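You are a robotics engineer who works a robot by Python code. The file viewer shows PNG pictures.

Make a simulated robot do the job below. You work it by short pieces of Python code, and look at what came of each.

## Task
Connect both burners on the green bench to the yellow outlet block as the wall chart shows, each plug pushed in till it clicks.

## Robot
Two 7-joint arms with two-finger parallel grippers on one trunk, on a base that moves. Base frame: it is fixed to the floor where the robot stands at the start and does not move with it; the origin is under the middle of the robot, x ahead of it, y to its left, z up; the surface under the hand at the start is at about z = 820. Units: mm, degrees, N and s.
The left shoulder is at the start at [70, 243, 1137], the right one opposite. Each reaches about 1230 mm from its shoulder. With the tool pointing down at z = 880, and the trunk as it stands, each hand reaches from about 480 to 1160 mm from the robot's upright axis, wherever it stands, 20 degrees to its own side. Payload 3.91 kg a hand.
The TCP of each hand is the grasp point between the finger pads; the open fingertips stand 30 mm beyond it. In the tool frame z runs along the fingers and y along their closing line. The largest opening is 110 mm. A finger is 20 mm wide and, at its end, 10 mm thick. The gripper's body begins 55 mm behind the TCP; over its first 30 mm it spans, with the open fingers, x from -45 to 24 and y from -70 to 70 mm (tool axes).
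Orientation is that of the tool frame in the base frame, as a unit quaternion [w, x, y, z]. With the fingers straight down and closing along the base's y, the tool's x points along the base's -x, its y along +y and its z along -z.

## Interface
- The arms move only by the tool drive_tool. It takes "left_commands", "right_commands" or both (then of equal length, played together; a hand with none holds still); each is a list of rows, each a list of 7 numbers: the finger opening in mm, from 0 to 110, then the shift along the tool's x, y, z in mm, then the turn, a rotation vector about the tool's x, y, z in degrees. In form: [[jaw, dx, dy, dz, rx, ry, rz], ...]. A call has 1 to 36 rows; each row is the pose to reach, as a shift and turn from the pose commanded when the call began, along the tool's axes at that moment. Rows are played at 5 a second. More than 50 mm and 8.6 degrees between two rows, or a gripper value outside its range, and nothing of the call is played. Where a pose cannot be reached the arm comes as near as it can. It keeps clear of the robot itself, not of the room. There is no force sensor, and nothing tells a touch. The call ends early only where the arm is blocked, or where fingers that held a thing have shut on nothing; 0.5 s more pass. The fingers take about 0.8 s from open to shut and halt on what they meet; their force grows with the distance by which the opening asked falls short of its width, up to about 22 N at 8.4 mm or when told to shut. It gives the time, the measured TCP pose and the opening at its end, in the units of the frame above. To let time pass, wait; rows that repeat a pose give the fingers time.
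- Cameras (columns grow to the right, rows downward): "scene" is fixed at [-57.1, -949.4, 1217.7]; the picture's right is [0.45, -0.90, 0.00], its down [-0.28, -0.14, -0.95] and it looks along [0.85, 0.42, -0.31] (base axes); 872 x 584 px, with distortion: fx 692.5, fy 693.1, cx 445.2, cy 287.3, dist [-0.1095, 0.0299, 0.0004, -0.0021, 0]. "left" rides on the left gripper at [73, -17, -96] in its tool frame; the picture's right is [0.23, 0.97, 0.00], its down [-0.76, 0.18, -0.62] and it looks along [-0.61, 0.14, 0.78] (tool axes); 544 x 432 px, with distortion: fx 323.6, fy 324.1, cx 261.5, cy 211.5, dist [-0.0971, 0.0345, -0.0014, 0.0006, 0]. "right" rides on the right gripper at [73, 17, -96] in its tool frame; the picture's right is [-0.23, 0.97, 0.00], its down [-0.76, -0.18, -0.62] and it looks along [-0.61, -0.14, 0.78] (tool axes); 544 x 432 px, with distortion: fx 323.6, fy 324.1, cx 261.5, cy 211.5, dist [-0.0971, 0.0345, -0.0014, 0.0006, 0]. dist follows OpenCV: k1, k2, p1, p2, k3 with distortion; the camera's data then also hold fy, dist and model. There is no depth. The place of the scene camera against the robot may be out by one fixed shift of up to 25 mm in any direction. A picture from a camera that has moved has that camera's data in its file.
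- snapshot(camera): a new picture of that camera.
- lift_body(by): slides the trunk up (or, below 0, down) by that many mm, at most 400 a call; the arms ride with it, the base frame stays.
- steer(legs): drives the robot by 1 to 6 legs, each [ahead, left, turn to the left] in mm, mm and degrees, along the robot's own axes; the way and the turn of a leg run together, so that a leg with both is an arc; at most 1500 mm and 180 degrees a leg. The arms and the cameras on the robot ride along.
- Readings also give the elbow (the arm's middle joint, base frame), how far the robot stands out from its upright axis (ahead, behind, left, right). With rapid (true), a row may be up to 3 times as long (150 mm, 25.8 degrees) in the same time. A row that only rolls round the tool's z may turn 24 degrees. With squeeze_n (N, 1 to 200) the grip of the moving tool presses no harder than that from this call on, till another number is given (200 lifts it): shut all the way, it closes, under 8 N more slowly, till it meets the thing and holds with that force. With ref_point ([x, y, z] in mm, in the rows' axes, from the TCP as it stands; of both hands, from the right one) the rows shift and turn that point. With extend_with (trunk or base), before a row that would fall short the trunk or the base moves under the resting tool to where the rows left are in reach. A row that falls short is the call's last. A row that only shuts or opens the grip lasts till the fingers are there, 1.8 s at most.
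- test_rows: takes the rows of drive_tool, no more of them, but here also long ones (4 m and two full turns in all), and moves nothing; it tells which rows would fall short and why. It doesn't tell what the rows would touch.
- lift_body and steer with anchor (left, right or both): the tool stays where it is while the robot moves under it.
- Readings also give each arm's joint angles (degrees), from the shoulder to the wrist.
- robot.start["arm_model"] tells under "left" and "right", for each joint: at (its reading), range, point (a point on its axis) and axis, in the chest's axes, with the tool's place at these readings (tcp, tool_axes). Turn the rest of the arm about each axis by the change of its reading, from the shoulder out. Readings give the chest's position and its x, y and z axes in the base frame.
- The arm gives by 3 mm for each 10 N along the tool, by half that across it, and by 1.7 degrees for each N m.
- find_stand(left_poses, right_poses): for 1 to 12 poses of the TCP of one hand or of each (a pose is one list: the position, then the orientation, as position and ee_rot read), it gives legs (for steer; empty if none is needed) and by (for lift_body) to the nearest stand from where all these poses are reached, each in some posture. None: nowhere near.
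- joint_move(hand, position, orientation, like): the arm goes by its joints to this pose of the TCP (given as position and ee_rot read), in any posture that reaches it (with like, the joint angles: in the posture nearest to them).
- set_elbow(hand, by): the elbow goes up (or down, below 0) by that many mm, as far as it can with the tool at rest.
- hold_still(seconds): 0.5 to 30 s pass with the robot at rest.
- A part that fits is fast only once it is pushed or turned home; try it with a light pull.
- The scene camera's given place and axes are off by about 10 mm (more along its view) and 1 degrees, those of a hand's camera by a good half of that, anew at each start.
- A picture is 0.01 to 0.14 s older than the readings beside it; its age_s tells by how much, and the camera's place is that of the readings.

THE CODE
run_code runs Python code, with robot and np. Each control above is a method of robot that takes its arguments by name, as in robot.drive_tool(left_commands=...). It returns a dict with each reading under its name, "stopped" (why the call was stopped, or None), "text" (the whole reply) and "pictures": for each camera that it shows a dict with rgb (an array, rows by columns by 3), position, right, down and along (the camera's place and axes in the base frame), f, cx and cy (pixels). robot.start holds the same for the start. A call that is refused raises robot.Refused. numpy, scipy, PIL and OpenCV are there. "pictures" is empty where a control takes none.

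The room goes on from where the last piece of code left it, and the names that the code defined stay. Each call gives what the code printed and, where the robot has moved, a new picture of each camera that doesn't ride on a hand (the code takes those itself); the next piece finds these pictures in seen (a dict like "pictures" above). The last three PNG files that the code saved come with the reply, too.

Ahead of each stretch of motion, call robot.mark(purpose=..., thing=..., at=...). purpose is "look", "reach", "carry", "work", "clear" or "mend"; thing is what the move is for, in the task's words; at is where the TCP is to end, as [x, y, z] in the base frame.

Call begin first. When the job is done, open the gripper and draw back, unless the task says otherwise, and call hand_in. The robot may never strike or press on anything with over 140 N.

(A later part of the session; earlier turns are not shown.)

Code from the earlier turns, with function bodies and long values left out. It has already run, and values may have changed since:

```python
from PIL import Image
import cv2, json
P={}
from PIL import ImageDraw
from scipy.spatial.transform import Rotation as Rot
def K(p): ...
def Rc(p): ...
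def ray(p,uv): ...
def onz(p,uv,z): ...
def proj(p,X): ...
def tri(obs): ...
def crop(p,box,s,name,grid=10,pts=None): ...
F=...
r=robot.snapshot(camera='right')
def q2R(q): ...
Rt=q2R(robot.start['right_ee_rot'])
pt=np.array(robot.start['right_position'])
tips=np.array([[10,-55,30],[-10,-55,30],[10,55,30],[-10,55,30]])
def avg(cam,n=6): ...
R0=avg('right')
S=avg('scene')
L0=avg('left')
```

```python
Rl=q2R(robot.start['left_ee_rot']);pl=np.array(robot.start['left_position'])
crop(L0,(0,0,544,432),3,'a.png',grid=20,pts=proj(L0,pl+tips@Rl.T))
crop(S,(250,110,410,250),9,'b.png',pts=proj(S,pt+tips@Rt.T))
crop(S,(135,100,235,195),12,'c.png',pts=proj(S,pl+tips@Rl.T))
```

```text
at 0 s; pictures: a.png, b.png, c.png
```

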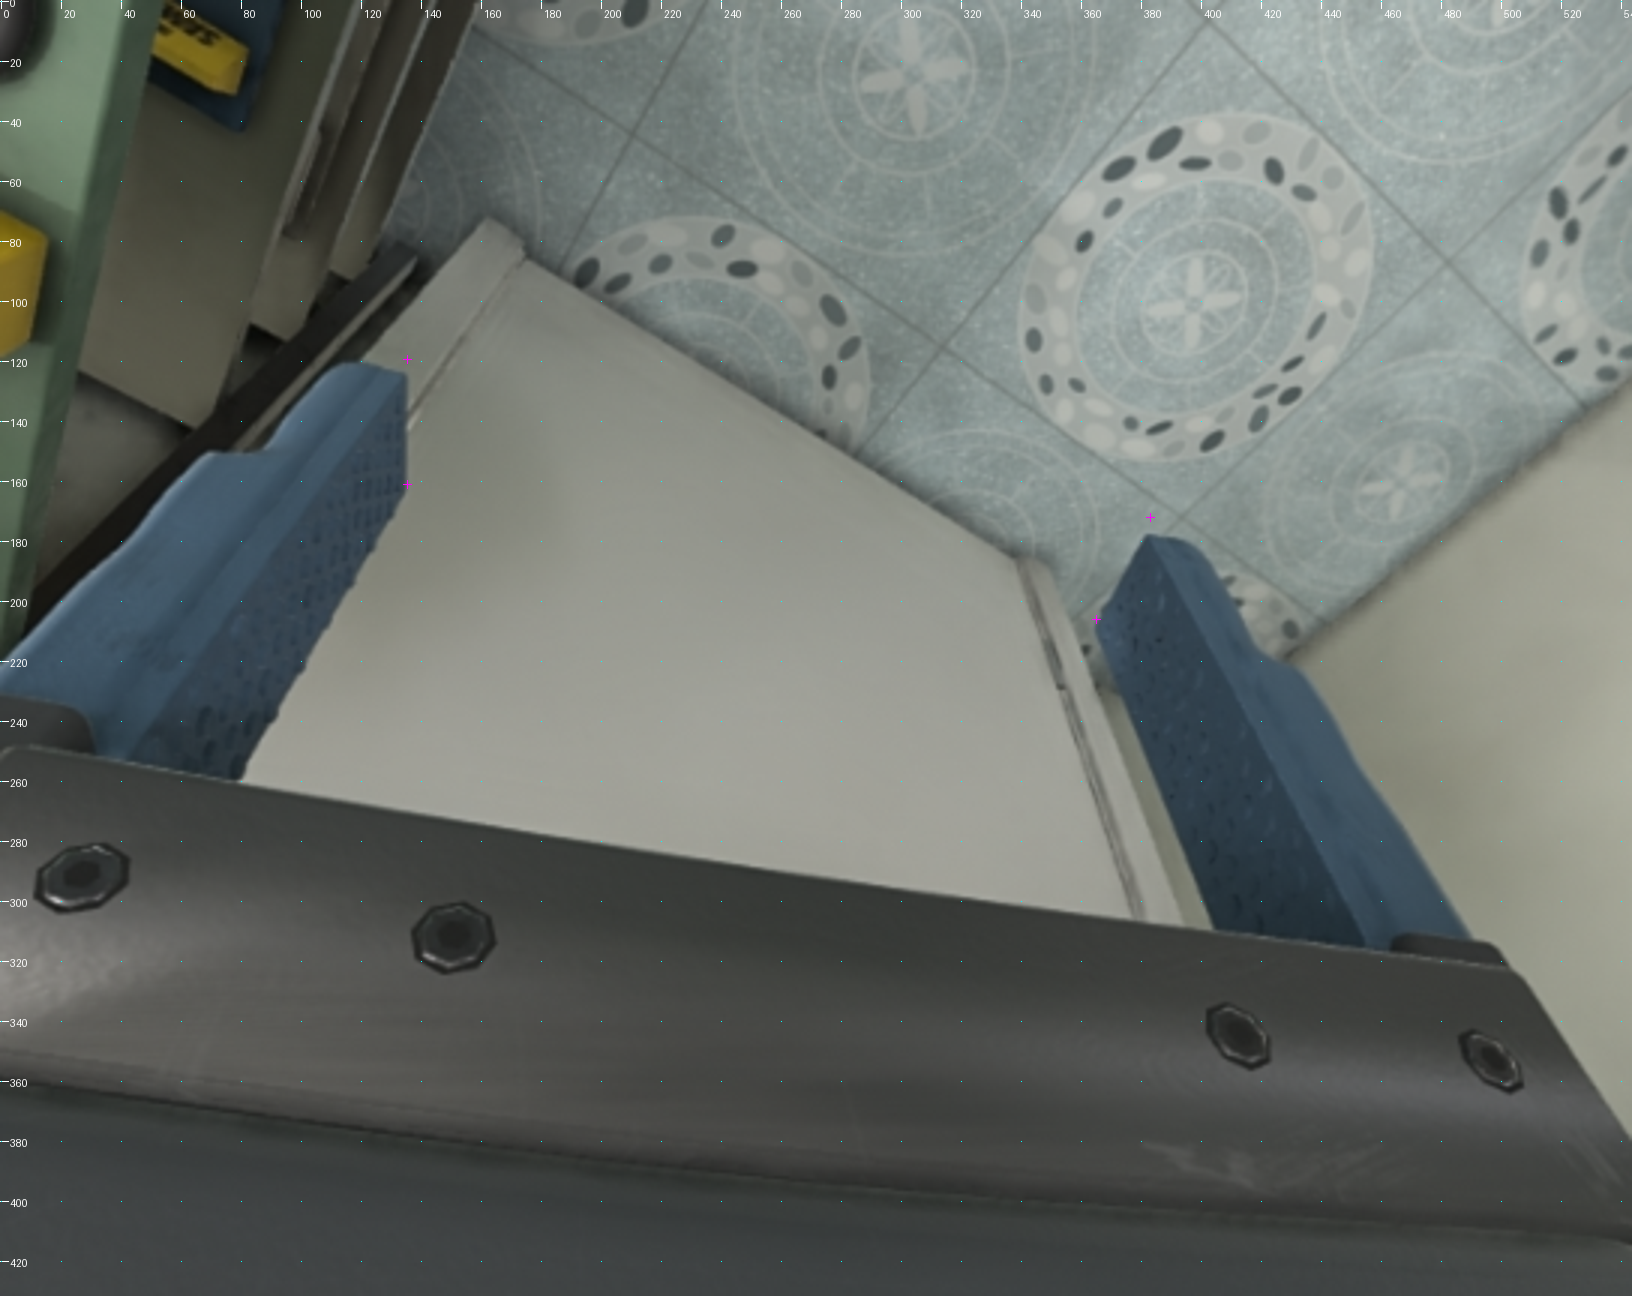

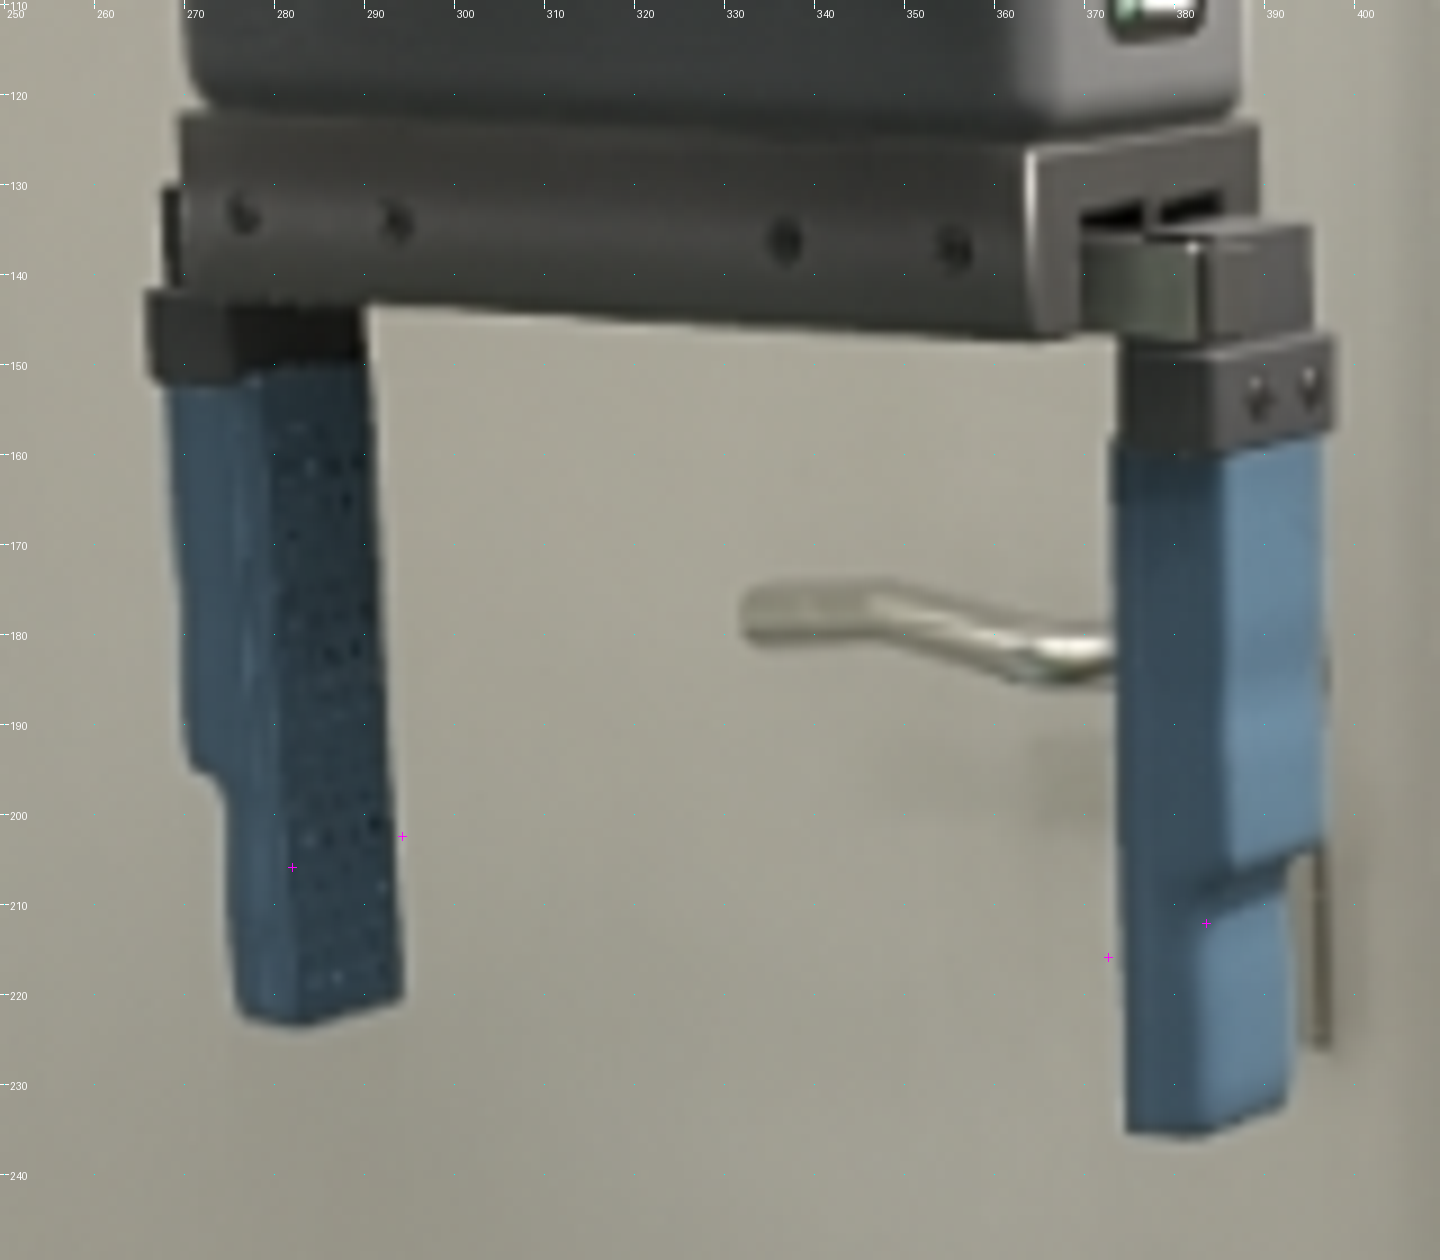

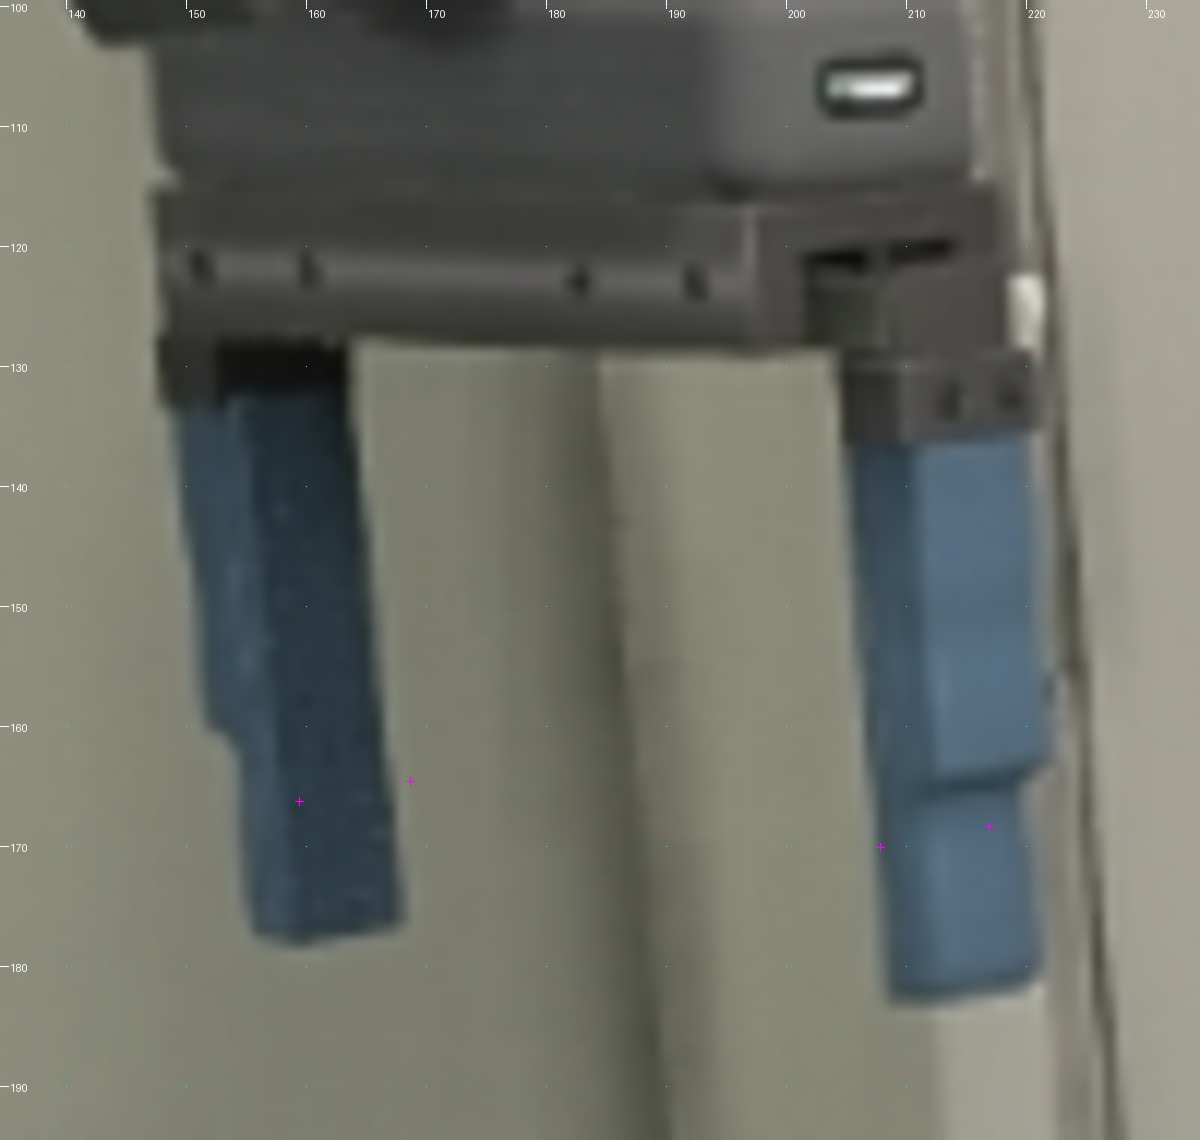

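```python
from scipy.optimize import least_squares
np.set_printoptions(precision=2,suppress=True,linewidth=150)
def orth(M):
    U,_,Vt=np.linalg.svd(M); return U@Vt
CT={'right':(np.array([73,17,-96.]),orth(np.array([[-0.2273,-0.7612,-0.6073],[0.9738,-0.1773,-0.1422],[0,-0.6238,0.7816]]))),
    'left':(np.array([73,-17,-96.]),orth(np.array([[0.2273,-0.7612,-0.6073],[0.9738,0.1773,0.1422],[0,-0.6238,0.7816]])))}
def toolpose(hand,reading,pic):
    R1=q2R(reading[hand+'_ee_rot']);p1=np.array(reading[hand+'_position'])
    R2=Rc(pic)@CT[hand][1].T; p2=np.array(pic['position'])-R2@CT[hand][0]
    return (p1+p2)/2,orth(R1+R2),p2-p1,Rot.from_matrix(R2@R1.T).as_rotvec(degrees=True)
V={}
def addview(name,hand,reading,pic):
    p,R,dp,dr=toolpose(hand,reading,pic); V[name]=dict(hand=hand,p=p,R=R,pic=pic,gap=reading[hand+'_finger_gap'],rd=reading); print(name,'tcp',p,'dis',dp,dr)
addview('R0','right',robot.start,R0);addview('L0','left',robot.start,L0)
# parameters: name -> (init, prior sigma)
PAR={}
def par(n,v,s=1e3): PAR[n]=(np.atleast_1d(np.array(v,float)),s)
par('Sp',[0,0,0],15);par('Sr',[0,0,0],1)
for h in CT: par(h+'p',[0,0,0],6);par(h+'r',[0,0,0],.7)
par('scr',[20,-65,25,45],5);par('fw',10,.4);par('fz',30,.5)
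par('th',-23.2,5);par('zt',820,30);par('hs',33,10)
par('uy',916,50);par('us',916,50);par('ub',916,50);par('v2',-22,50);par('pitch',40,5);par('vs',-199,50);par('vb',-426,50)
par('yw',60,5);par('yh',66,10);par('yd',44,10);par('bw',26,5);par('bh',53,10);par('bd',44,10)
def B(q,u,v,h):
    t=np.radians(q['th']);return np.array([u*np.cos(t)-v*np.sin(t),u*np.sin(t)+v*np.cos(t),q['zt']+h])
PT={'o1':lambda q:B(q,q['uy'],q['v2']+q['pitch'],q['hs']),'o2':lambda q:B(q,q['uy'],q['v2'],q['hs']),'o3':lambda q:B(q,q['uy'],q['v2']-q['pitch'],q['hs']),
'small':lambda q:B(q,q['us'],q['vs'],q['hs']),'big':lambda q:B(q,q['ub'],q['vb'],q['hs']),
'ytop':lambda q:B(q,q['uy'],q['v2']-q['yw'],q['yh']),'ybot':lambda q:B(q,q['uy'],q['v2']-q['yw'],0),
'ytopL':lambda q:B(q,q['uy'],q['v2']+q['yw'],q['yh']),'ybotL':lambda q:B(q,q['uy'],q['v2']+q['yw'],0),
'stR':lambda q:B(q,q['us'],q['vs']-q['bw'],q['bh']),'stL':lambda q:B(q,q['us'],q['vs']+q['bw'],q['bh']),
'sbR':lambda q:B(q,q['us'],q['vs']-q['bw'],0),'sbL':lambda q:B(q,q['us'],q['vs']+q['bw'],0),
'btR':lambda q:B(q,q['ub'],q['vb']-q['bw'],q['bh']),'btL':lambda q:B(q,q['ub'],q['vb']+q['bw'],q['bh']),
'bbR':lambda q:B(q,q['ub'],q['vb']-q['bw'],0),'bbL':lambda q:B(q,q['ub'],q['vb']+q['bw'],0)}
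def free(n,X): par('X'+n,X,100); PT[n]=lambda q,n=n:q['X'+n]
def ontable(n,X,h=None): par('X'+n,X[:2],100); PT[n]=lambda q,n=n,h=h:np.r_[q['X'+n],q['zt']+(q[h] if h else 0)]
par('hp',11,3)
ontable('spot',[677,-489]);ontable('k1tip',[599,-455],'hp');ontable('k2tip',[628,-490],'hp');ontable('or2tip',[547,-899],'hp')
OBS=[]
def ob(view,pt,uv,s=.5): OBS.append((view,pt,np.array(uv,float),s))
F['or2tip']=((671,494.3),(12,159.3))
for k,(a,b) in F.items():
    s=.3 if k in('o1','o2','o3','small','big') else .8
    ob('S',k,a,s);ob('R0',k,b,s)
ob('S','ytopL',(354,287.5),.8);ob('S','btR',(585,385.5),.8);ob('S','btL',(553.7,373.3),.8);ob('S','bbR',(582,425.3),.8);ob('S','bbL',(551,412),.8)
ob('R0','btR',(124,229),.8);ob('R0','btL',(159,232),.8);ob('R0','bbR',(135.5,204.8),.8);ob('R0','bbL',(168,207.5),.8);ob('L0','ytopL',(15.5,79),1.2)
def tp(q,v):
    w=V[v];return w['p']+q[v+'dp'],Rot.from_rotvec(q[v+'dr'],degrees=True).as_matrix()@w['R']
def G(v,kind,a,b=0):
    def f(q):
        p,R=tp(q,v)
        if kind=='tip': x=[a*q['fw'],b*V[v]['gap']/2,q['fz']]
        else: x=[q['scr'][0],np.sign(a)*q['scr'][1+abs(a)],q['scr'][1]]
        return p+R@np.array(x)
    n=f'{v}{kind}{a}{b}';PT[n]=f;return n
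for (a,b),uv in {(1,-1):(114.3,164.7),(-1,-1):(135,200),(1,1):(384.8,105),(-1,1):(385,149.5)}.items(): ob('R0',G('R0','tip',a,b),uv,1)
for (a,b),uv in {(1,-1):(135,124),(-1,-1):(135,162.5),(1,1):(382,177.5),(-1,1):(365,209)}.items(): ob('L0',G('L0','tip',a,b),uv,1)
for a,uv in {-1:(39.7,360.3),1:(364,324.2),2:(525.5,299)}.items(): ob('R0',G('R0','scr',a),uv,1)
for a,uv in {-2:(27,291.3),-1:(150.7,311.3),1:(412.2,344.7),2:(496.6,353)}.items(): ob('L0',G('L0','scr',a),uv,1)
for (a,b),uv in {(1,-1):(374.7,235.4),(1,1):(282.7,223.8),(-1,1):(294.4,220.5)}.items(): ob('S',G('R0','tip',a,b),uv,.6)
for (a,b),uv in {(1,-1):(208.6,183),(1,1):(159.3,178.4),(-1,1):(168.2,176.7)}.items(): ob('S',G('L0','tip',a,b),uv,.6)
for a,uv in {2:(276.5,133.3),1:(293.6,134.2),-1:(336.8,136.3),-2:(355.6,137.2)}.items(): ob('S',G('R0','scr',a),uv,.4)
for a,uv in {2:(151.3,121.7),1:(160.2,122),-1:(182.7,122.8),-2:(192.4,123.1)}.items(): ob('S',G('L0','scr',a),uv,.4)
def mkcam(pic,pos,R):
    c=dict(pic);c['position']=pos;c['right'],c['down'],c['along']=R.T;return c
def cam(q,v,pic=None):
    if v=='S': return mkcam(pic or S,S['position']+q['Sp'],Rot.from_rotvec(q['Sr'],degrees=True).as_matrix()@Rc(S))
    h=V[v]['hand'];p,R=tp(q,v)
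    return mkcam(V[v]['pic'],p+R@(CT[h][0]+q[h+'p']),R@Rot.from_rotvec(q[h+'r'],degrees=True).as_matrix()@CT[h][1])
Q={}
SP,SR=.5,.08
def solve(show=True):
    global Q,SIG
    for v in V: par(v+'dp',[0,0,0],SP);par(v+'dr',[0,0,0],SR)
    names=list(PAR);x0=np.concatenate([PAR[n][0] for n in names]);sg=np.concatenate([np.ones(len(PAR[n][0]))*PAR[n][1] for n in names])
    xi=np.concatenate([np.atleast_1d(Q.get(n,PAR[n][0])) for n in names])
    def un(x):
        q={};i=0
        for n in names:
            k=len(PAR[n][0]);q[n]=x[i] if k==1 else x[i:i+k];i+=k
        return q
    views=sorted(set(o[0] for o in OBS));by={v:[o for o in OBS if o[0]==v] for v in views}
    def res(x):
        q=un(x);out=[(x-x0)/sg]
        for v in views:
            c=cam(q,v);X=[PT[o[1]](q) for o in by[v]]
            out.append(((proj(c,X)-np.array([o[2] for o in by[v]]))/np.array([[o[3]] for o in by[v]])).ravel())
        return np.concatenate(out)
    s=least_squares(res,xi,method='lm');Q=un(s.x);SIG=un(np.sqrt(np.diag(np.linalg.inv(s.jac.T@s.jac))))
    print('chi2',2*s.cost,'n',len(s.fun)-len(x0))
    if show:
        for n in names: print(n,np.round(Q[n],2),'+-',np.round(SIG[n],2))
    for v in views:
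        c=cam(Q,v)
        for o in by[v]:
            e=proj(c,PT[o[1]](Q))[0]-o[2]
            if np.abs(e).max()>2*o[3]: print('  res',v,o[1],e)
solve()
```

```text
R0 tcp [ 502.43 -543.99 1106.66] dis [-1.73 -1.18 -1.08] [-0.01  0.   -0.  ]
L0 tcp [ 755.54  -76.94 1087.93] dis [ 1.08  0.72 -1.14] [-0.06  0.13  0.03]
chi2 553.9859233420965 n 138
Sp [-2.27  4.59 19.44] +- [2.49 1.49 2.1 ]
Sr [ 0.4   0.51 -0.38] +- [0.09 0.21 0.09]
rightp [-10.36   2.85   9.64] +- [0.54 0.2  0.64]
rightr [-0.47 -0.32 -0.26] +- [0.08 0.24 0.12]
leftp [ 1.   -0.08  1.48] +- [0.63 0.31 0.69]
leftr [ 0.58 -0.73 -0.52] +- [0.11 0.3  0.18]
scr [ 23.09 -63.33  24.88  45.51] +- [0.51 0.57 0.15 0.24]
fw 9.61 +- 0.15
fz 29.94 +- 0.49
th -19.43 +- 0.39
zt 811.2 +- 1.53
hs 33.51 +- 0.49
uy 903.33 +- 1.53
us 899.74 +- 2.1
ub 894.97 +- 3.27
v2 -86.21 +- 6.13
pitch 36.36 +- 0.33
vs -249.83 +- 6.1
vb -471.71 +- 6.14
yw 56.88 +- 0.6
yh 62.2 +- 0.94
yd 44.0 +- 10.0
bw 24.11 +- 0.33
bh 54.42 +- 0.67
bd 44.0 +- 10.0
hp 12.66 +- 0.96
Xspot [ 678.55 -481.3 ] +- [1.55 1.16]
Xk1tip [ 602.24 -448.14] +- [1.41 1.1 ]
Xk2tip [ 633.93 -480.67] +- [1.55 1.09]
Xor2tip [ 561.18 -889.64] +- [1.68 1.72]
R0dp [-0.42  1.   -0.32] +- [0.49 0.48 0.45]
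R0dr [0.31 0.18 0.08] +- [0.07 0.08 0.07]
L0dp [ 0.43 -1.    0.3 ] +- [0.49 0.49 0.45]
L0dr [-0.32 -0.2   0.12] +- [0.08 0.08 0.08]
  res L0 ytopL [-11.97  11.64]
  res L0 L0tip1-1 [ 4.49 -3.38]
  res L0 L0tip-1-1 [ 3.99 -2.4 ]
  res L0 L0tip11 [ 2.43 -2.09]
  res L0 L0scr10 [-2.36  1.96]
  res L0 L0scr20 [-1.26  3.24]
  res R0 ytop [-0.78 -3.07]
  res R0 R0tip11 [-2.51  2.03]
  res R0 R0tip-11 [-2.52  2.18]
  res S ytop [-0.57  2.74]
  res S ybotL [-1.91 -0.15]
  res S k2tip [0.87 2.71]
  res S or2tip [-0.34 -1.72]
  res S ytopL [-2.29  3.21]
  res S R0tip11 [ 1.22 -0.4 ]
  res S L0tip1-1 [ 0.89 -1.63]
  res S L0tip11 [ 1.55 -0.41]
  res S L0tip-11 [ 1.44 -0.57]
at 0 s; pictures: none, as the robot has not moved
```

```python
OBS[:]=[o for o in OBS if not(o[0]=='L0' and o[1]=='ytopL')]
ob('L0','ybotL',(15.5,79),1.2)
solve()
cS=cam(Q,'S');cR=cam(Q,'R0');zt=Q['zt']
for n in ['o1','o3','small','big']: print(n,PT[n](Q))
h=zt+11
for n,uv in dict(k1tip=(349,110.5),k1front=(366,123),k1rear=(381,136),k2tip=(324,139.3),k2front=(341,150),k2rear=(356,160),k2sl=(366,166)).items(): print(n,onz(cR,uv,h))
for n,uv in dict(o2tip=(671,494.3),o2f=(641.5,488),o2r=(616.5,484),o2s=(598.5,480),o1tip=(665.5,516),o1f=(634.5,509.5),o1r=(609,505),o1s=(589.5,501)).items(): print(n,onz(cS,uv,h))
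```

```text
chi2 62.9229195737288 n 138
Sp [ 2.36  6.23 12.66] +- [2.48 1.48 2.09]
Sr [-0.11 -0.52 -0.17] +- [0.09 0.21 0.09]
rightp [-10.29   3.22  10.3 ] +- [0.55 0.21 0.63]
rightr [-0.12 -0.77 -0.09] +- [0.08 0.25 0.12]
leftp [-0.35 -0.6   1.15] +- [0.64 0.3  0.68]
leftr [-0.12  0.39 -0.44] +- [0.11 0.3  0.17]
scr [ 22.97 -63.05  24.89  45.36] +- [0.51 0.57 0.15 0.24]
fw 9.51 +- 0.15
fz 29.92 +- 0.49
th -20.43 +- 0.39
zt 821.98 +- 1.48
hs 32.85 +- 0.47
uy 903.47 +- 1.59
us 903.54 +- 2.12
ub 903.65 +- 3.27
v2 -79.64 +- 6.21
pitch 35.86 +- 0.33
vs -239.27 +- 6.18
vb -457.65 +- 6.24
yw 55.28 +- 0.6
yh 66.27 +- 0.93
yd 44.0 +- 10.0
bw 23.91 +- 0.33
bh 53.12 +- 0.65
bd 44.0 +- 10.0
hp 10.33 +- 0.93
Xspot [ 676.86 -487.83] +- [1.57 1.14]
Xk1tip [ 602.68 -454.76] +- [1.43 1.08]
Xk2tip [ 634.14 -486.51] +- [1.58 1.08]
Xor2tip [ 563.9  -890.32] +- [1.71 1.71]
R0dp [-0.01  0.34  0.03] +- [0.49 0.48 0.45]
R0dr [ 0.02 -0.04  0.05] +- [0.07 0.08 0.07]
L0dp [ 0.01 -0.34 -0.04] +- [0.49 0.49 0.45]
L0dr [-0.    0.03 -0.01] +- [0.08 0.08 0.08]
  res S k2tip [0.61 1.92]
o1 [ 831.34 -356.45  854.83]
o3 [ 806.3  -423.67  854.83]
small [ 763.15 -539.66  854.83]
big [ 687.01 -744.34  854.83]
k1tip [ 602.81 -454.94  832.98]
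k1front [ 622.84 -435.99  832.98]
k1rear [ 644.09 -418.33  832.98]
k2tip [ 633.08 -487.64  832.98]
k2front [ 652.56 -468.36  832.98]
k2rear [ 671.37 -450.51  832.98]
k2sl [ 683.39 -438.06  832.98]
o2tip [ 561.98 -890.91  832.98]
o2f [ 560.56 -861.77  832.98]
o2r [ 556.87 -837.13  832.98]
o2s [ 556.12 -818.66  832.98]
o1tip [ 523.58 -892.06  832.98]
o1f [ 521.46 -862.98  832.98]
o1r [ 518.24 -838.93  832.98]
o1s [ 516.58 -820.05  832.98]
at 0 s; pictures: none, as the robot has not moved
```

```python
from scipy.interpolate import CubicSpline, PchipInterpolator
from scipy.spatial.transform import Slerp
RD=np.diag([-1.,1,-1])
def Rpsi(psi,pitch=0): return Rot.from_euler('z',psi,degrees=True).as_matrix()@Rot.from_euler('y',pitch,degrees=True).as_matrix()@RD
CMD={'right':dict(w=np.array([502.4,-543.8,1106.7,0,0,110.])),'left':dict(w=np.array([755.5,-77.1,1087.9,0,0,110.]))}
def torows(hand,W):
    w0=CMD[hand]['w'];R0_=Rpsi(w0[3],w0[4]);rows=[]
    for w in W:
        rows.append([float(w[5])]+list(map(float,R0_.T@(np.array(w[:3])-w0[:3])))+list(map(float,Rot.from_matrix(R0_.T@Rpsi(w[3],w[4])).as_rotvec(degrees=True))))
    return rows
def plan(hand,wps,vmax=40,wmax=8,nmin=2):
    W=np.array([CMD[hand]['w']]+[list(w) for w in wps],float)
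    def cost(D): return np.maximum(np.maximum(np.linalg.norm(D[:,:3],axis=1)/vmax,np.linalg.norm(D[:,3:5],axis=1)/wmax),1e-6)
    t=np.r_[0,np.cumsum(cost(np.diff(W,axis=0)))]
    f=PchipInterpolator(t,W);tt=np.linspace(0,t[-1],500);s=np.r_[0,np.cumsum(cost(np.diff(f(tt),axis=0)))]
    for n in range(nmin,60):
        v=np.minimum(1,np.minimum((np.arange(n)+1)/3,(n-np.arange(n))/3.5))
        if v.sum()>=s[-1]: break
    return f(np.interp(np.cumsum(v)/v.sum()*s[-1],s,tt))
LAST={}
def play(hand,W,**kw):
    r=robot.drive_tool(**{hand+'_commands':torows(hand,W)},**kw)
    CMD[hand]['w']=np.array(W[-1],float);LAST['r']=r
    R=q2R(r[hand+'_ee_rot']);w=CMD[hand]['w']
    print('n',len(W),'stopped',r['stopped'],'pos',r[hand+'_position'],'err',np.array(r[hand+'_position'])-w[:3],'rot err',Rot.from_matrix(R@Rpsi(w[3],w[4]).T).as_rotvec(degrees=True),'gap',r[hand+'_finger_gap'],'J',r[hand+'_joint angles'],'elbow',r[hand+'_elbow'])
    if r['stopped']: print(r['text'])
    return r
def go(hand,wps,vmax=40,wmax=8,nmin=2,**kw): return play(hand,plan(hand,wps,vmax,wmax,nmin),**kw)
W=[[663,-458,905,-136,0,32],[663,-458,855,-136,0,32],[700,-440,890,-80,0,20],[760,-406,876,-20.4,0,20],[793,-419,876,-20.4,0,20],[818,-351,876,-20.4,0,20],[558,-848,855,-86,0,32],[520,-848,855,-86,0,32],[674,-740,876,-20.4,0,32]]
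print(robot.test_rows(right_commands=torows('right',W))['text'])
print(plan('right',[[640,-470,975,-105,0,50],[663,-458,905,-136,0,32]]))
```

```text
every row is in reach
[[ 506.85 -541.39 1105.41   -2.56    0.    108.56]
 [ 515.57 -536.68 1102.41   -7.68    0.    105.66]
 [ 528.22 -529.84 1096.97  -15.35    0.    101.32]
 [ 540.35 -523.29 1090.45  -23.03    0.     96.96]
 [ 551.99 -517.02 1082.93  -30.71    0.     92.6 ]
 [ 563.12 -511.02 1074.5   -38.39    0.     88.22]
 [ 573.77 -505.29 1065.23  -46.06    0.     83.84]
 [ 583.93 -499.84 1055.21  -53.74    0.     79.45]
 [ 593.62 -494.64 1044.52  -61.42    0.     75.06]
 [ 602.84 -489.71 1033.24  -69.1     0.     70.66]
 [ 611.61 -485.04 1021.44  -76.77    0.     66.25]
 [ 619.92 -480.62 1009.22  -84.45    0.     61.84]
 [ 627.79 -476.44  996.64  -92.13    0.     57.42]
 [ 635.22 -472.52  983.8   -99.81    0.     52.99]
 [ 642.2  -468.84  970.6  -107.48    0.     48.57]
 [ 648.56 -465.5   955.13 -115.16    0.     44.12]
 [ 654.32 -462.5   937.51 -122.84    0.     39.66]
 [ 658.82 -460.16  921.41 -129.42    0.     35.83]
 [ 661.64 -458.7   910.47 -133.81    0.     33.28]
 [ 663.   -458.    905.   -136.      0.     32.  ]]
at 0 s; pictures: scene
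```

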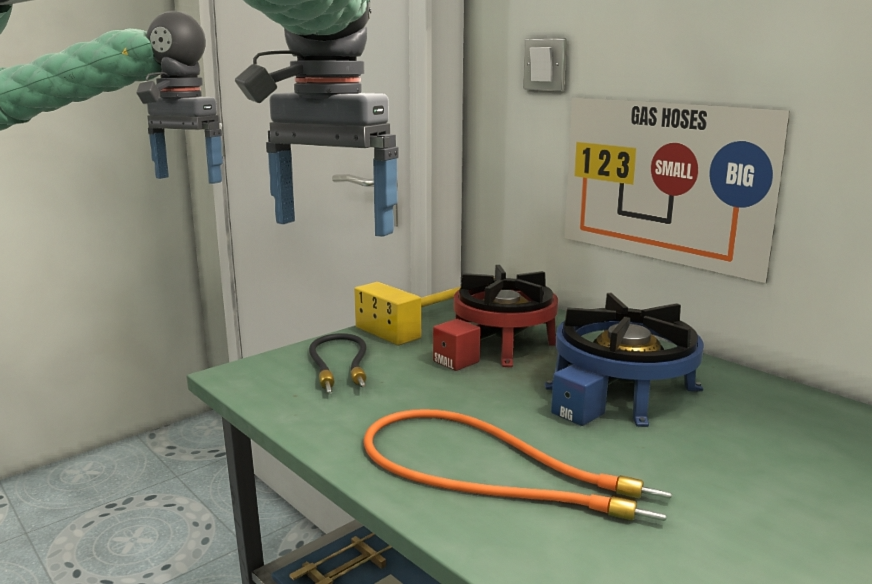

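```python
robot.mark(purpose='reach',thing='plug of the black hose',at=[663,-458,855])
r=go('right',[[645,-467,975,-105,0,50],[663,-458,895,-136,0,33]])
SV={}
def look(name,hand='right'):
    addview(name,hand,LAST['r'],avg(hand,4));SV[name]=avg('scene',4)
    if name+'dp' not in Q: Q[name+'dp']=np.zeros(3);Q[name+'dr']=np.zeros(3)
look('R1')
def tipsW(v): return [PT[G(v,'tip',a,b)](Q) for a in(1,-1) for b in (-1,1)]
crop(V['R1']['pic'],(0,0,544,330),3,'a.png',grid=20,pts=proj(cam(Q,'R1'),tipsW('R1')+[PT[n](Q) for n in('k1tip','k2tip','spot')]))
crop(SV['R1'],(295,260,435,410),8,'b.png',pts=proj(cam(Q,'S'),tipsW('R1')))
```

```text
n 20 stopped None pos [661.2, -457.8, 896.2] err [-1.8  0.2  1.2] rot err [-0.15  0.06 -0.21] gap 33.2 J [-34.5, 138.0, 4.6, 115.4, 118.3, -42.6, 166.8] elbow [329.8, -602.3, 1449.7]
R1 tcp [ 660.97 -458.15  896.88] dis [-0.45 -0.7   1.36] [-0.01 -0.02 -0.02]
at 5 s; pictures: scene, a.png, b.png
```

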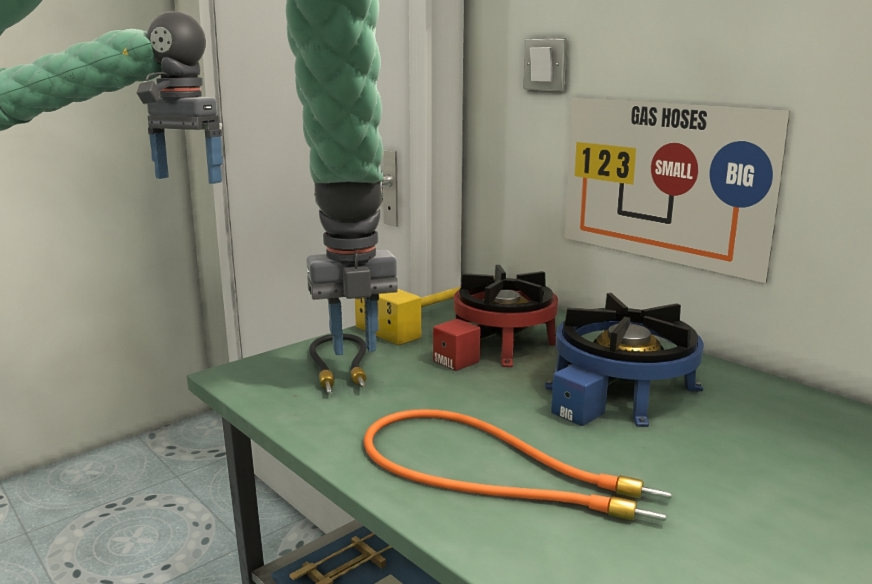

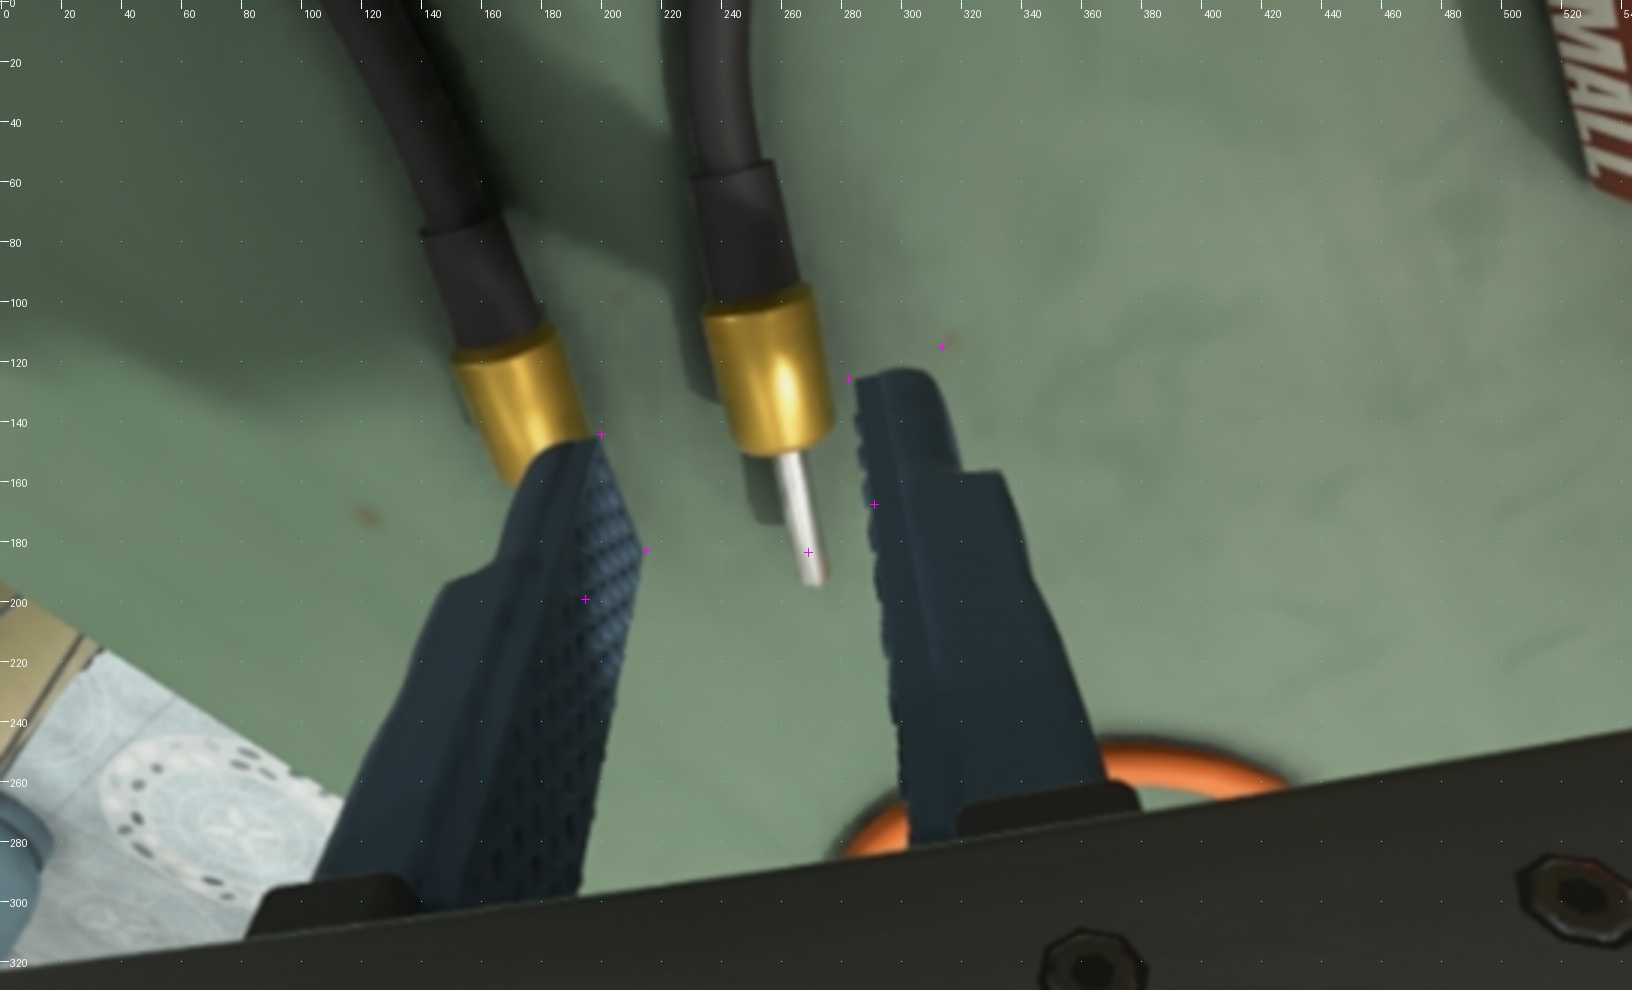

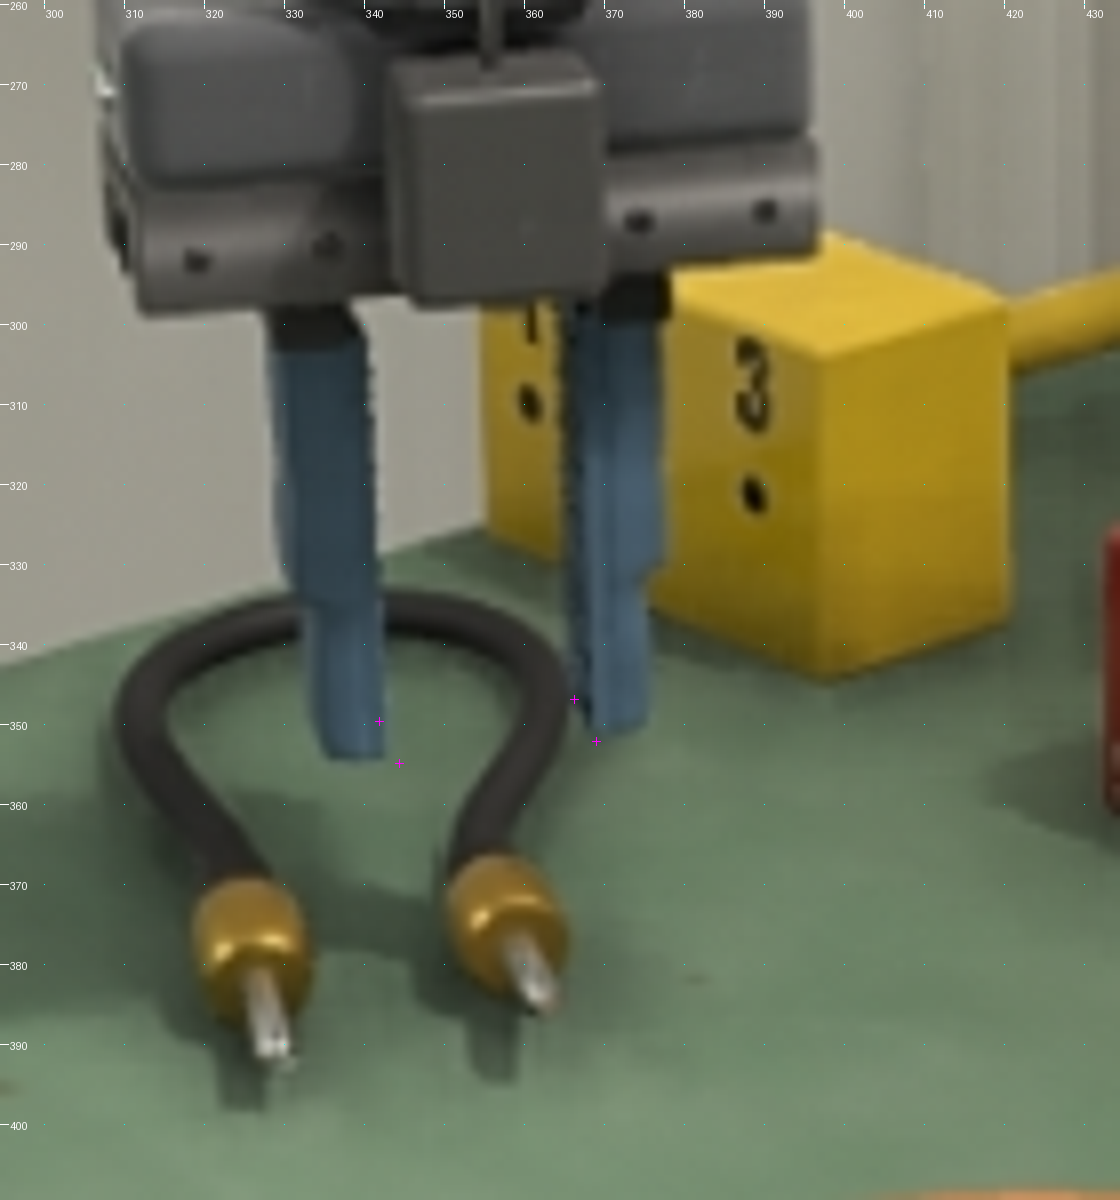

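```python
SP=.6
ontable('spot2',[600,-410]);ob('R0','spot2',(386,87.3),.6);ob('R1','spot2',(121.6,171.4),1);ob('S','spot2',(295.3,395.3),.8)
ob('R1','spot',(316,112.7),1);ob('R1','sbR',(529.5,62.5),2)
free('k2tip',[633,-487,835]);Q.pop('Xk2tip');ob('R1','k2tip',(271,192.5),1.2)
for (a,b),uv in {(1,-1):(199.5,144.3),(-1,-1):(214,183),(1,1):(283.5,126)}.items(): ob('R1',G('R1','tip',a,b),uv,1)
for (a,b),uv in {(-1,-1):(342.7,354.3),(-1,1):(368.8,351.6)}.items(): ob('S',G('R1','tip',a,b),uv,.6)
def GB(v,a):
    def f(q):
        p,R=tp(q,v);return p+R@np.array([-q['scr'][0],np.sign(a)*q['scr'][1+abs(a)],q['scr'][1]])
    PT[f'{v}scb{a}']=f;return f'{v}scb{a}'
for a,uv in {-2:(319,292.1),-1:(335.6,290.3),1:(374.5,287.1),2:(390.2,285.8)}.items(): ob('S',GB('R1',a),uv,.4)
solve()
c=cam(Q,'R1');p,R=tp(Q,'R1');zt=Q['zt']
crop(V['R1']['pic'],(200,40,320,210),7,'a.png')
for hh in (10,12,14):
  print(hh)
  for n,uv in dict(tip=(271,192.5),fL=(245.5,147.5),fR=(277.5,140.5),rL=(233.5,102),rR=(269.5,94),sL=(230,58),sR=(257,52.5)).items(): print(n,R.T@(onz(c,uv,zt+hh)-p))
```

```text
chi2 66.479227043147 n 168
Sp [ 0.99  5.06 12.77] +- [1.93 1.33 1.69]
Sr [-0.1  -0.49 -0.21] +- [0.06 0.13 0.09]
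rightp [-10.42   3.34  10.14] +- [0.38 0.18 0.58]
rightr [-0.07 -0.7  -0.06] +- [0.07 0.16 0.11]
leftp [-0.47 -0.71  0.94] +- [0.47 0.28 0.61]
leftr [-0.14  0.46 -0.48] +- [0.1  0.22 0.16]
scr [ 22.75 -63.11  24.97  45.51] +- [0.36 0.55 0.13 0.19]
fw 9.5 +- 0.13
fz 29.92 +- 0.49
th -20.44 +- 0.39
zt 820.75 +- 0.93
hs 33.16 +- 0.41
uy 904.06 +- 1.07
us 904.1 +- 1.84
ub 904.28 +- 3.15
v2 -79.94 +- 6.2
pitch 35.88 +- 0.33
vs -239.74 +- 6.16
vb -458.46 +- 6.15
yw 55.29 +- 0.6
yh 66.69 +- 0.89
yd 44.0 +- 10.0
bw 24.0 +- 0.32
bh 53.45 +- 0.59
bd 44.0 +- 10.0
hp 9.55 +- 0.91
Xspot [ 677.69 -488.1 ] +- [0.69 0.66]
Xk1tip [ 603.56 -454.77] +- [1.16 0.98]
Xk2tip [ 631.09 -488.58  836.01] +- [0.77 0.7  1.12]
Xor2tip [ 564.31 -891.89] +- [1.34 1.29]
R0dp [ 0.19  0.04 -0.27] +- [0.55 0.51 0.49]
R0dr [ 0.03 -0.05  0.04] +- [0.07 0.08 0.07]
L0dp [ 0.15 -0.57 -0.22] +- [0.56 0.56 0.47]
L0dr [-0.    0.03 -0.01] +- [0.08 0.08 0.08]
Xspot2 [ 589.54 -409.37] +- [0.7  0.65]
R1dp [-0.33  0.54  0.46] +- [0.52 0.47 0.5 ]
R1dr [ 0.01  0.02 -0.  ] +- [0.08 0.08 0.08]
10
tip [-46.41   1.27  66.72]
fL [-14.78  -5.69  66.63]
fR [-14.66  11.48  66.64]
rL [10.27 -5.06 66.56]
rR [10.09 12.6  66.58]
sL [30.08 -1.04 66.51]
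sR [29.56 11.19 66.52]
12
tip [-44.98   1.52  64.72]
fL [-13.77  -5.35  64.63]
fR [-13.64  11.6   64.64]
rL [10.95 -4.73 64.56]
rR [10.78 12.7  64.58]
sL [30.51 -0.76 64.51]
sR [29.99 11.31 64.52]
14
tip [-43.55   1.77  62.71]
fL [-12.75  -5.01  62.62]
fR [-12.63  11.71  62.64]
rL [11.64 -4.39 62.56]
rR [11.47 12.81 62.57]
sL [30.94 -0.48 62.51]
sR [30.42 11.43 62.52]
at 5 s; pictures: a.png
```

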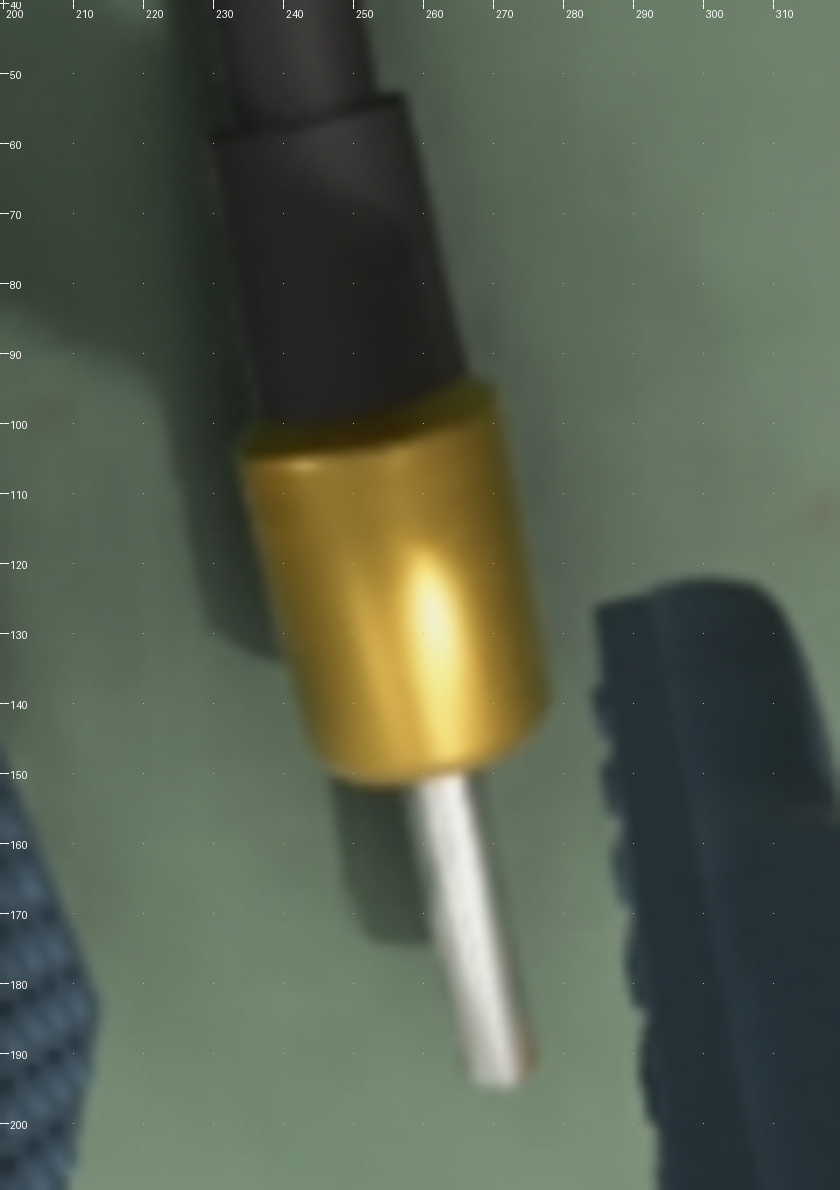

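```python
from scipy.ndimage import map_coordinates, gaussian_filter1d
# plug: origin at brass front centre, axis a toward the tip
PL=dict(rb=9.,lb=25.,rp=2.5,lp=28.,rs=6.5,ls=20.)
def axis(psi,el): 
    psi,el=np.radians([psi,el]);return np.array([np.cos(psi)*np.cos(el),np.sin(psi)*np.cos(el),np.sin(el)])
def hulls(c,O,a,PL=PL):
    e1=np.cross([0,0,1.],a);e1/=np.linalg.norm(e1);e2=np.cross(a,e1);t=np.linspace(0,2*np.pi,48,endpoint=False)
    ring=lambda s,r:O+s*a+r*(np.outer(np.cos(t),e1)+np.outer(np.sin(t),e2))
    out=[]
    for prof in ([(0,PL['rp']),(PL['lp']-1,PL['rp']),(PL['lp'],PL['rp']-.8)],[(0,PL['rb']-.8),(-.8,PL['rb']),(-PL['lb']+.8,PL['rb']),(-PL['lb'],PL['rb']-.8)],[(-PL['lb'],PL['rs']),(-PL['lb']-PL['ls'],PL['rs'])]):
        uv=proj(c,np.vstack([ring(*x) for x in prof]));out.append(uv[cv2.convexHull(uv.astype(np.float32),returnPoints=False)[:,0]])
    return out
def over(c,box,s,polys,name=None,pts=None,grid=10):
    im=crop(c,box,s,None,grid,pts);d=ImageDraw.Draw(im)
    for h in polys:
        h=(np.vstack([h,h[:1]])-box[:2]+.5)*s;d.line([tuple(x) for x in h],fill=(255,0,255))
    if name: im.save(name)
    return im
def side(ims,name):
    o=Image.new('RGB',(sum(i.width for i in ims),max(i.height for i in ims)));x=0
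    for i in ims:o.paste(i,(x,0));x+=i.width
    o.save(name)
cS=cam(Q,'S',SV['R1']);c0=cam(Q,'R0');c1=cam(Q,'R1')
data=[(c1,'t',(271.2,193),1),(c1,'f',(261.3,144.3),1),(c1,'r',(251.8,98),1),(c1,'s',(243.5,55.5),1),(cS,'t',(362.4,384.3),.4),(cS,'f',(358.9,376.7),.4),(cS,'r',(356.6,372.4),.5),(c0,'t',(324,139.3),.6)]
def fitplug(data,x0,freel=False):
    def res(x):
        a=axis(x[3],x[4]);L=x[5:8];s=dict(t=L[0],f=0,r=-L[1],s=-L[1]-L[2])
        return np.concatenate([(proj(c,x[:3]+a*s[k])[0]-uv)/sg for c,k,uv,sg in data]+[(L-[PL['lp'],PL['lb'],PL['ls']])/(2 if freel else .05)])
    s=least_squares(res,np.r_[x0,PL['lp'],PL['lb'],PL['ls']]);print(s.x,'+-',np.sqrt(np.diag(np.linalg.inv(s.jac.T@s.jac))),'chi2',2*s.cost);return s.x
x=fitplug(data,[652,-468,833,-136,5],True)
O,a=x[:3],axis(x[3],x[4]);PL.update(lp=x[5],lb=x[6],ls=x[7])
side([over(c1,(220,40,300,210),6,hulls(c1,O,a)),over(cS,(340,355,380,405),16,hulls(cS,O,a)),over(c0,(315,130,375,180),8,hulls(c0,O,a))],'a.png')
```

```text
[ 652.71 -469.14  833.12 -138.69    6.71   29.33   23.69   19.33] +- [0.39 0.34 0.33 0.41 0.85 0.66 0.64 0.59] chi2 8.061214853205154
at 5 s; pictures: a.png
```

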